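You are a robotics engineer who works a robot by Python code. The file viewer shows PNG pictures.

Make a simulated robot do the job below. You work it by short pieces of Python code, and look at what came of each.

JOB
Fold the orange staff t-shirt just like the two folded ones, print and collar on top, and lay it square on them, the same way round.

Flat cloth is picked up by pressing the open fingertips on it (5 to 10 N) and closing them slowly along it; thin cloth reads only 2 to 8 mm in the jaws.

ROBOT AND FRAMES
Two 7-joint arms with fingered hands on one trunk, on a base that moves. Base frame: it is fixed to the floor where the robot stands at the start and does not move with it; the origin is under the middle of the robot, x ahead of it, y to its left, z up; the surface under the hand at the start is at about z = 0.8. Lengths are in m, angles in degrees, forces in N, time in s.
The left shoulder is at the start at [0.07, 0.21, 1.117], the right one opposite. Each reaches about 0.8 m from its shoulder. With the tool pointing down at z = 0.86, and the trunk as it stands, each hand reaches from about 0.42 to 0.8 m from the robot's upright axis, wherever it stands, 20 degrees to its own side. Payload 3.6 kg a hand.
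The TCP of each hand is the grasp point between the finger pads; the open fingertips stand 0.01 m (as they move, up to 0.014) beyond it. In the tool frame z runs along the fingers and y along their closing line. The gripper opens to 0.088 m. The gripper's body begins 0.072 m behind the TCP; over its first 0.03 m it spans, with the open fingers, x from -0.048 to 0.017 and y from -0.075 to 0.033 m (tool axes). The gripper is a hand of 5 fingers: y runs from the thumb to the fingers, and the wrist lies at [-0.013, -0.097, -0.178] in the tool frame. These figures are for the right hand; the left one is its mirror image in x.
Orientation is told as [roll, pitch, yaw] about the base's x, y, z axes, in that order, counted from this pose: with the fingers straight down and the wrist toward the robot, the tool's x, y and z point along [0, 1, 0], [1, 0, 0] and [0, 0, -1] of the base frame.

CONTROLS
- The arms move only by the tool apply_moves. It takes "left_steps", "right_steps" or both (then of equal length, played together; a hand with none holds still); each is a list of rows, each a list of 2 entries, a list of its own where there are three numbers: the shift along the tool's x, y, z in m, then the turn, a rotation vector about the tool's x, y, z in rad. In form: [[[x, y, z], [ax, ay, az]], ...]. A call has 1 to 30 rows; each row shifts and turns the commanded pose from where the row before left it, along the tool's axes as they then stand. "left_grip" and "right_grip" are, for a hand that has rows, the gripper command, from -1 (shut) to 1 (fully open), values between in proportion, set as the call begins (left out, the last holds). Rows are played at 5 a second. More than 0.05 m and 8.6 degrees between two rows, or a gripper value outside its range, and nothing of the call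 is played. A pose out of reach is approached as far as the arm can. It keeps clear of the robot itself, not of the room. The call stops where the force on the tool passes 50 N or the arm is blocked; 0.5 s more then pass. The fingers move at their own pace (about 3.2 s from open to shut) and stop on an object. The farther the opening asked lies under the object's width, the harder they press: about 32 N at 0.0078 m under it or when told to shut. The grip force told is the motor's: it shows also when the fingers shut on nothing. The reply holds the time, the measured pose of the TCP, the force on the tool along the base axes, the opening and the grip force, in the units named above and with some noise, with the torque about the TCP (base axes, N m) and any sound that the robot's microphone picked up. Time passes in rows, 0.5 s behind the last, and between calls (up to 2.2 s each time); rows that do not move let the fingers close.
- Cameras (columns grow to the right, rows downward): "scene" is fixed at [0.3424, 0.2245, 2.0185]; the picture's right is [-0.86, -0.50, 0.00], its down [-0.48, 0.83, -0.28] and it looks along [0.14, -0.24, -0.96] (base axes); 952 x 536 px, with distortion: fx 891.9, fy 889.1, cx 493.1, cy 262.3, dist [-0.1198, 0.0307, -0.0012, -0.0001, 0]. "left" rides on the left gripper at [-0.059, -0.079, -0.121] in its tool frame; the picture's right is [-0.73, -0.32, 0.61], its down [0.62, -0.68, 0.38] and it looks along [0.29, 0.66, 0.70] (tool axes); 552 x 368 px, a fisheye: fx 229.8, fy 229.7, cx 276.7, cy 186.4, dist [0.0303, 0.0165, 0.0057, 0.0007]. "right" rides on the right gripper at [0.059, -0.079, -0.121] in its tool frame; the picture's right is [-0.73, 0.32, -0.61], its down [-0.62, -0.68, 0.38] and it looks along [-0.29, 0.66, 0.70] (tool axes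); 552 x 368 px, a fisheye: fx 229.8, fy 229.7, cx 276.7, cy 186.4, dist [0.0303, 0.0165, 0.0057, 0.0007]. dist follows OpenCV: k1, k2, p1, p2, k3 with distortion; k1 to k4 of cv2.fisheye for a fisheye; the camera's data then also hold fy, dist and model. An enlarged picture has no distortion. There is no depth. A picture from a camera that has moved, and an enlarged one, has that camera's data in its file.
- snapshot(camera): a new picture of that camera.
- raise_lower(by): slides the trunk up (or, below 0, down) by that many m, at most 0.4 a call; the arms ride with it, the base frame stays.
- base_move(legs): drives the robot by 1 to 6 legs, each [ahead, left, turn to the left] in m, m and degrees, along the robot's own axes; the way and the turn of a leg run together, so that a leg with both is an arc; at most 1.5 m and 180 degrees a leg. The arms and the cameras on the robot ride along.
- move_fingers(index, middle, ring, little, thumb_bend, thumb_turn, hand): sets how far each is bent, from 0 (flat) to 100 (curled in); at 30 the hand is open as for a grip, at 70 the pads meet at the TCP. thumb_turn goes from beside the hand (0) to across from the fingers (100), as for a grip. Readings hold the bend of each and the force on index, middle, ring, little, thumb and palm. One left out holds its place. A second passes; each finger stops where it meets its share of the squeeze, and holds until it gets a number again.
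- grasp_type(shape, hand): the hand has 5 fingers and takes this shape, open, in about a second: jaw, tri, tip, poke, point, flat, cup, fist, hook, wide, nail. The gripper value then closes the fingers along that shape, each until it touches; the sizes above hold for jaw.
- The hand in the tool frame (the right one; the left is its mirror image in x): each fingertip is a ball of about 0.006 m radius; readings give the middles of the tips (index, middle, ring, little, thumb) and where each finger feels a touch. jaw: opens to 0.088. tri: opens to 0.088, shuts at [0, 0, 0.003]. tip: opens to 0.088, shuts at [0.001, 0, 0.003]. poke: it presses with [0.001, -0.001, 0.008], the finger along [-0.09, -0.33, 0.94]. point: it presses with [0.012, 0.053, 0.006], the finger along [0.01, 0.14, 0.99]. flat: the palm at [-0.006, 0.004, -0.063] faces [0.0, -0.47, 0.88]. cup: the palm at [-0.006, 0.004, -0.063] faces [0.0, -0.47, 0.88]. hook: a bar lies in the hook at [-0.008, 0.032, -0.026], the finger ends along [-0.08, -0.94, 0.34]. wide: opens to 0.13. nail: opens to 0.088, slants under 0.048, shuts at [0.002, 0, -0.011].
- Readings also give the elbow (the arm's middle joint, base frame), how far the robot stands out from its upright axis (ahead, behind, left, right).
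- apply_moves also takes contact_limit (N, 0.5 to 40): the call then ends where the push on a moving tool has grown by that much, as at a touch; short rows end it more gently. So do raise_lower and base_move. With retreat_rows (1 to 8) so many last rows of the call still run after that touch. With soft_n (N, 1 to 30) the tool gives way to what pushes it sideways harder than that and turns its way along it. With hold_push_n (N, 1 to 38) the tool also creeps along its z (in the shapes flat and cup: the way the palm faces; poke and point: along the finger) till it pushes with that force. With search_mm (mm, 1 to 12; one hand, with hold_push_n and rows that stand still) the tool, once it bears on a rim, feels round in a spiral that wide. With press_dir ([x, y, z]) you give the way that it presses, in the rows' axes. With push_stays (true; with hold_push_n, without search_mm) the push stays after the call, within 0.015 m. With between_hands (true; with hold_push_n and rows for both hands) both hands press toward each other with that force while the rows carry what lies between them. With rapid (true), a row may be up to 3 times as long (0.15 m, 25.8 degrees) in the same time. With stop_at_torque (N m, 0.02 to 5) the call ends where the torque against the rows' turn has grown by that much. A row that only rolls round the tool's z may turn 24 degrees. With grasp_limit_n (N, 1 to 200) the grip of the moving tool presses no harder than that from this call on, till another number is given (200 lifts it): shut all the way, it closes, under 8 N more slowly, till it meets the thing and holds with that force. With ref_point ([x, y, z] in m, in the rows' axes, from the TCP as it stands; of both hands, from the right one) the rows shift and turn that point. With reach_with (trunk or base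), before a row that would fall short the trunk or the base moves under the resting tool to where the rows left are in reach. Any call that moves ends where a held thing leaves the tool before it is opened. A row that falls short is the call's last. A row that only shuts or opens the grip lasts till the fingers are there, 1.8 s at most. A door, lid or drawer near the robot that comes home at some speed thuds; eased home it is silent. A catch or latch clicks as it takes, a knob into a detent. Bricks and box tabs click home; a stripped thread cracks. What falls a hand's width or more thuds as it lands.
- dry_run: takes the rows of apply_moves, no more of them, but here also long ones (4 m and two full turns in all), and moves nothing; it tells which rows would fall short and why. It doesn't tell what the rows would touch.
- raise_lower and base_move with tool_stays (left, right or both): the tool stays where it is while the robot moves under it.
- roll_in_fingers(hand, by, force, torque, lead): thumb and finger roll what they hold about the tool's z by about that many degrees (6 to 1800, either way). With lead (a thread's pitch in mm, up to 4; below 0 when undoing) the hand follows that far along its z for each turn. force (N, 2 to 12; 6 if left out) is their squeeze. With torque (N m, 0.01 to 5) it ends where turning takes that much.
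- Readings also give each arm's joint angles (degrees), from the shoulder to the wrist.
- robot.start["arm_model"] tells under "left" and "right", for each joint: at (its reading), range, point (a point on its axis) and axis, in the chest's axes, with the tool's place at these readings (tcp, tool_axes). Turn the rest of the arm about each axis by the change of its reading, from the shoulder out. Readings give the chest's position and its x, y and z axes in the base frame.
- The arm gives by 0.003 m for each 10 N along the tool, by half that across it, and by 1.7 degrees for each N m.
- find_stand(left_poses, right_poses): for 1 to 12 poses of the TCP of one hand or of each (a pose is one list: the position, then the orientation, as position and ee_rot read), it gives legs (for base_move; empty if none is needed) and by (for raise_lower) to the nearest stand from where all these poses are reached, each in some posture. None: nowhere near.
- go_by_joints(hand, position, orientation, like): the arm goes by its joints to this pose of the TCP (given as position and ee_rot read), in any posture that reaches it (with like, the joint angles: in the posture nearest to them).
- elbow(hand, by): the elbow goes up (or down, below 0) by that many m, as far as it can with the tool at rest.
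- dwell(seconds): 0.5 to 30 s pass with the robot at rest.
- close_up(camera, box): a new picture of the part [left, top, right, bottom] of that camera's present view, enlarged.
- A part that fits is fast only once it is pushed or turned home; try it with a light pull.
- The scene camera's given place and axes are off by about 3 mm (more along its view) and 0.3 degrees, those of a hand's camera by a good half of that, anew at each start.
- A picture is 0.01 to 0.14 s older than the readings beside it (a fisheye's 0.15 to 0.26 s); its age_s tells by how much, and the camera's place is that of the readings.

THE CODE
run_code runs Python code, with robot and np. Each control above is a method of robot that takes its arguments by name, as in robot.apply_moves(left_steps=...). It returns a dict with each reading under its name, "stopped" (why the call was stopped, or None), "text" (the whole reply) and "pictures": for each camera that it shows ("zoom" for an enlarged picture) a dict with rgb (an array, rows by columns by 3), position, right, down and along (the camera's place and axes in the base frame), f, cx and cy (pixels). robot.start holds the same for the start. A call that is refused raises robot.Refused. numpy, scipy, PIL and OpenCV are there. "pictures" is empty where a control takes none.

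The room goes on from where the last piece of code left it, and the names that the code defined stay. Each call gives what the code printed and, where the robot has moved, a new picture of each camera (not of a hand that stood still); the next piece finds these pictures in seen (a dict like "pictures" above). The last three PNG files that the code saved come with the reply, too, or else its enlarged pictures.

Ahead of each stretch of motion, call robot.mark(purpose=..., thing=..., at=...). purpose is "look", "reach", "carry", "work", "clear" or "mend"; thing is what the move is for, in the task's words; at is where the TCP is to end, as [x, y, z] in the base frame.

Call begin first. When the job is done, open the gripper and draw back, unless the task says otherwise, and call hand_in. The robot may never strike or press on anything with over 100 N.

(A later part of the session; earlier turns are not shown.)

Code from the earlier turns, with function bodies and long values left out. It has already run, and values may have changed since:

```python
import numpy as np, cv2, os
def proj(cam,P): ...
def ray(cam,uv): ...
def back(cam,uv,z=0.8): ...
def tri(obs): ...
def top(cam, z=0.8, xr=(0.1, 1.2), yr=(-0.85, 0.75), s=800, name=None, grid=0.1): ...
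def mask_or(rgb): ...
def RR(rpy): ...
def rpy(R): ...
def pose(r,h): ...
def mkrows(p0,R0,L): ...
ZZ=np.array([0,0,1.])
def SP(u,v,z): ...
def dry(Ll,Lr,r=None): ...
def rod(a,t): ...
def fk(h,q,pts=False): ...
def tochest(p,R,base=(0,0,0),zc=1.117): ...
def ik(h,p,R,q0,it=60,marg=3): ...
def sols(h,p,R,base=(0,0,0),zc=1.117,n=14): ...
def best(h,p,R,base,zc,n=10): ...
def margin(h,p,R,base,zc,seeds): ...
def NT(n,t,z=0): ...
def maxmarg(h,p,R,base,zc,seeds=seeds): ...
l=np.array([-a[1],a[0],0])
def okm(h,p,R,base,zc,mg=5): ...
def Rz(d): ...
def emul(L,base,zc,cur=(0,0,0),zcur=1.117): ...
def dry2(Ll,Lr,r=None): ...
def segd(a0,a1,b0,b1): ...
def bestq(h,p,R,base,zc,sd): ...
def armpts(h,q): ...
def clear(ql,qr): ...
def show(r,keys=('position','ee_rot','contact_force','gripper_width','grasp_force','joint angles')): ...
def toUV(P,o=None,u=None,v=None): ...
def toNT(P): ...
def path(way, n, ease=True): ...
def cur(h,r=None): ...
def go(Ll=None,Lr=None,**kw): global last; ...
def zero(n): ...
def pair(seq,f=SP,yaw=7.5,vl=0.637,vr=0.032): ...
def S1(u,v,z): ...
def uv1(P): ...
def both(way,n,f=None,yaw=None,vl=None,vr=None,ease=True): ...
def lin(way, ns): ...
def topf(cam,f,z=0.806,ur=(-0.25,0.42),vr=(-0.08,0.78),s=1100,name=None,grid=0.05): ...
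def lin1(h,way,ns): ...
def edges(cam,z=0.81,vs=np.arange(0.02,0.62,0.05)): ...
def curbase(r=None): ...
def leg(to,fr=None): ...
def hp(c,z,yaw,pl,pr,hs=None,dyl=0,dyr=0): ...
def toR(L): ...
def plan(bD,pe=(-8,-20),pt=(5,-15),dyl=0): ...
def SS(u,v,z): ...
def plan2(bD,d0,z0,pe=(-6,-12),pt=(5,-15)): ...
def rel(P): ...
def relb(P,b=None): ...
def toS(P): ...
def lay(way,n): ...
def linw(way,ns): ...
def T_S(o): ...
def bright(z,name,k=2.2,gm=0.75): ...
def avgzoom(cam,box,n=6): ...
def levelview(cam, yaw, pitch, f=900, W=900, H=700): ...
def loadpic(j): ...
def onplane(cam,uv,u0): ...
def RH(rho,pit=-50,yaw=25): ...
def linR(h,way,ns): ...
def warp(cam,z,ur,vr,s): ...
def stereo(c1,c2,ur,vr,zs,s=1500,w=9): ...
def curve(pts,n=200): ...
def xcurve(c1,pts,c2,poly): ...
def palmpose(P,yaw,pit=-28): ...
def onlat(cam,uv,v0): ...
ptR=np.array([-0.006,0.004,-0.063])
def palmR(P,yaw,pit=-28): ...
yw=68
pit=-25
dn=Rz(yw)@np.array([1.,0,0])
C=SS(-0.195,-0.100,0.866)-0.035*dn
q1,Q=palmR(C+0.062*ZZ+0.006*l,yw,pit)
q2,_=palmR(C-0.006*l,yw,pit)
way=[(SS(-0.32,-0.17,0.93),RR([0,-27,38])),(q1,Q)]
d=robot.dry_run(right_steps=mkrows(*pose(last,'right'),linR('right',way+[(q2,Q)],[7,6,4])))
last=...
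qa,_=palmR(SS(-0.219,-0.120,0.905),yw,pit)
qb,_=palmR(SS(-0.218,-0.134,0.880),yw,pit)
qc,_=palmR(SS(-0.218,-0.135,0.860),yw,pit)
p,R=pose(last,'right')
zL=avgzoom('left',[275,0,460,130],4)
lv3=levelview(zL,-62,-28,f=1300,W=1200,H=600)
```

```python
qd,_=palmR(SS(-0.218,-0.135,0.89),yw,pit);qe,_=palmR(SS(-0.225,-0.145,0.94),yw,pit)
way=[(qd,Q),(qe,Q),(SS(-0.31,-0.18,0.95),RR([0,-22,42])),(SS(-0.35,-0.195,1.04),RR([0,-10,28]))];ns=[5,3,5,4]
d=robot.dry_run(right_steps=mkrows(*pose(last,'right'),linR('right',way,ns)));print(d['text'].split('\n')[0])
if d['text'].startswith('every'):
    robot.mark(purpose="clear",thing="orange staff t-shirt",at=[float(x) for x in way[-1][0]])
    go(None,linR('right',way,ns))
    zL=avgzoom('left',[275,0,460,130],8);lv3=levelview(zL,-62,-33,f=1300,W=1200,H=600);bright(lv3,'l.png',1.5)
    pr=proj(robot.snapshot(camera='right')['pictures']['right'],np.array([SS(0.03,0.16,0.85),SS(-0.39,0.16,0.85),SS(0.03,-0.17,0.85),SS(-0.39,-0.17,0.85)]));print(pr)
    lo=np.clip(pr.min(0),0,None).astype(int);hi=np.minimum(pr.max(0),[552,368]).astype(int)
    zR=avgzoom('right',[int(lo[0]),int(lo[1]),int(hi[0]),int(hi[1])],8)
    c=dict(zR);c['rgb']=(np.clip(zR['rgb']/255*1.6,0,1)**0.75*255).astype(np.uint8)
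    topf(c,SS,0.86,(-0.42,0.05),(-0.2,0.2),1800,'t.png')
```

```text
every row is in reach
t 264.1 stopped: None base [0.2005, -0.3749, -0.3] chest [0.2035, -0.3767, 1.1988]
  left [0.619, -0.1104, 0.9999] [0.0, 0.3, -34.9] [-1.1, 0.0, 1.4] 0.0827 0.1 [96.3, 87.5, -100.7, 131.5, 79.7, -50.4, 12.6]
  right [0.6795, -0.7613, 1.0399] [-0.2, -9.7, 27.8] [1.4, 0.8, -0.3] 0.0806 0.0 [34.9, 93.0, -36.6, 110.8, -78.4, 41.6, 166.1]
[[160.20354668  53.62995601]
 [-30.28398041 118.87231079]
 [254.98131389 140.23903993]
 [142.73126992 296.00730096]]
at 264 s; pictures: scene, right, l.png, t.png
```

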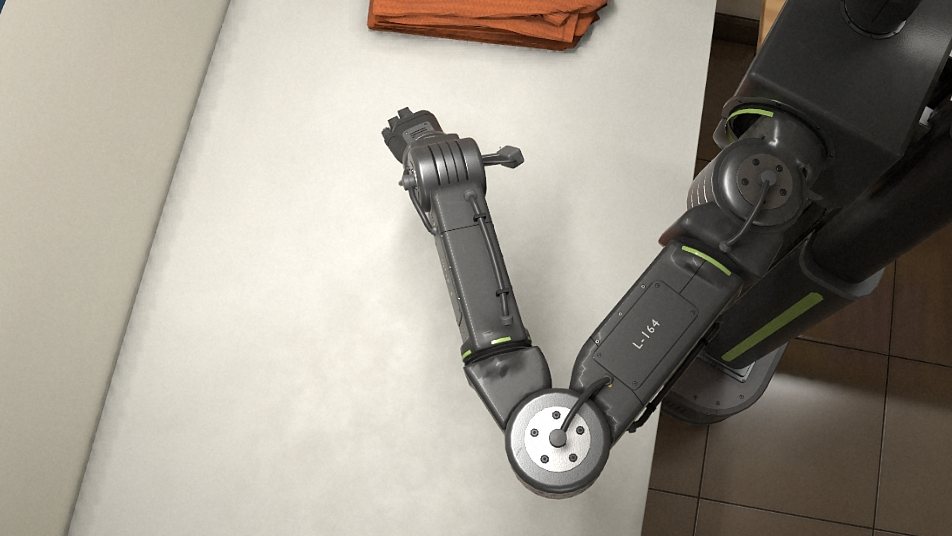

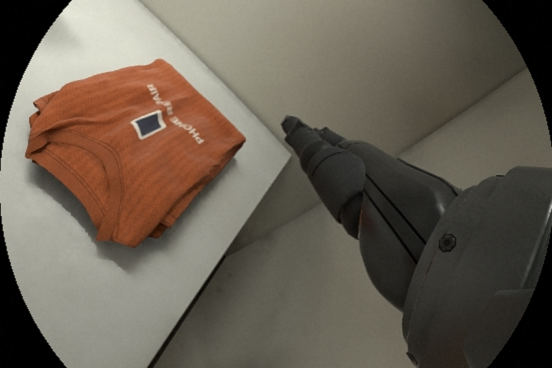

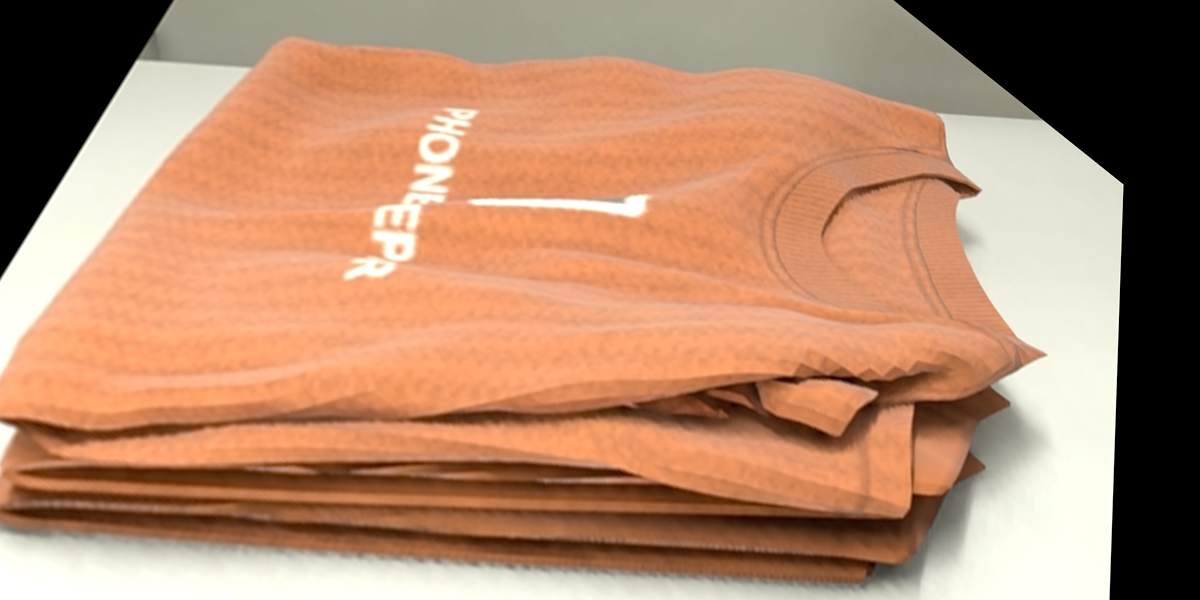

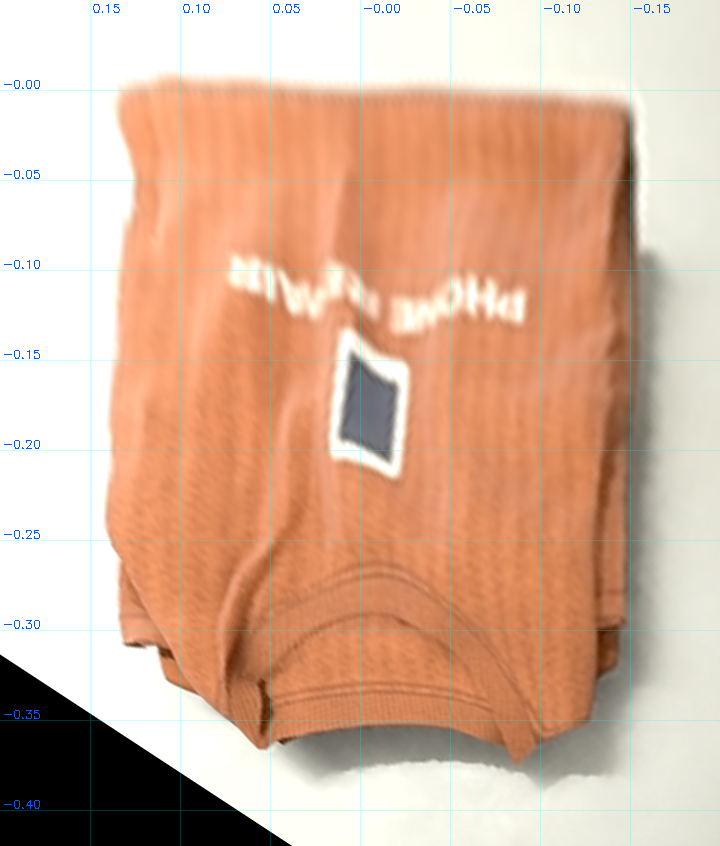

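```python
for uv,v in [((290,37),-0.148),((400,46),-0.138),((600,57),-0.133),((760,68),-0.13),((935,112),-0.125),((800,322),0.097),((900,320),0.088)]:
    print(uv,toS(onlat(lv3,uv,v))[0])
c=dict(zR);
def tp(u,v): return proj(zR,SS(u,v,0.86)[None])[0]
for n,uvl,uv0 in [('left collar tip',(1046,354),(-0.366,0.055)),('right collar tip',(981,191),(-0.374,-0.09)),('hem corner L',(905,518),(-0.308,0.133)),('far right',(288,39),(-0.008,-0.148))]:
    p,e=tri([(lv3,uvl),(zR,tuple(tp(*uv0)))]);print(n,toS(p),e)
print(last['left_gripper_width'],last['right_gripper_width'],toS(cur('left')[0]),toS(cur('right')[0]))
```

```text
(290, 37) [-0.033 -0.146  0.878]
(400, 46) [-0.09  -0.136  0.878]
(600, 57) [-0.189 -0.131  0.877]
(760, 68) [-0.266 -0.128  0.874]
(935, 112) [-0.352 -0.123  0.855]
(800, 322) [-0.268  0.099  0.879]
(900, 320) [-0.303  0.09   0.875]
left collar tip [[-0.362  0.066  0.847]] [array([-0.6, -0.2]), array([-0.3,  0. ])]
right collar tip [[-0.368 -0.083  0.834]] [array([-2.5, -0.9]), array([-0.8,  0.4])]
hem corner L [[-0.299  0.152  0.842]] [array([-1. , -0.4]), array([-0.3,  0. ])]
far right [[-0.032 -0.146  0.876]] [array([0.7, 1.1]), array([ 0.1, -0.1])]
0.0827 0.0806 [[-0.13   0.423  1.   ]] [[-0.35  -0.192  1.04 ]]
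at 264 s; pictures: none, as the robot has not moved
```

Request:
hand_in()

```text
Handed in.
```

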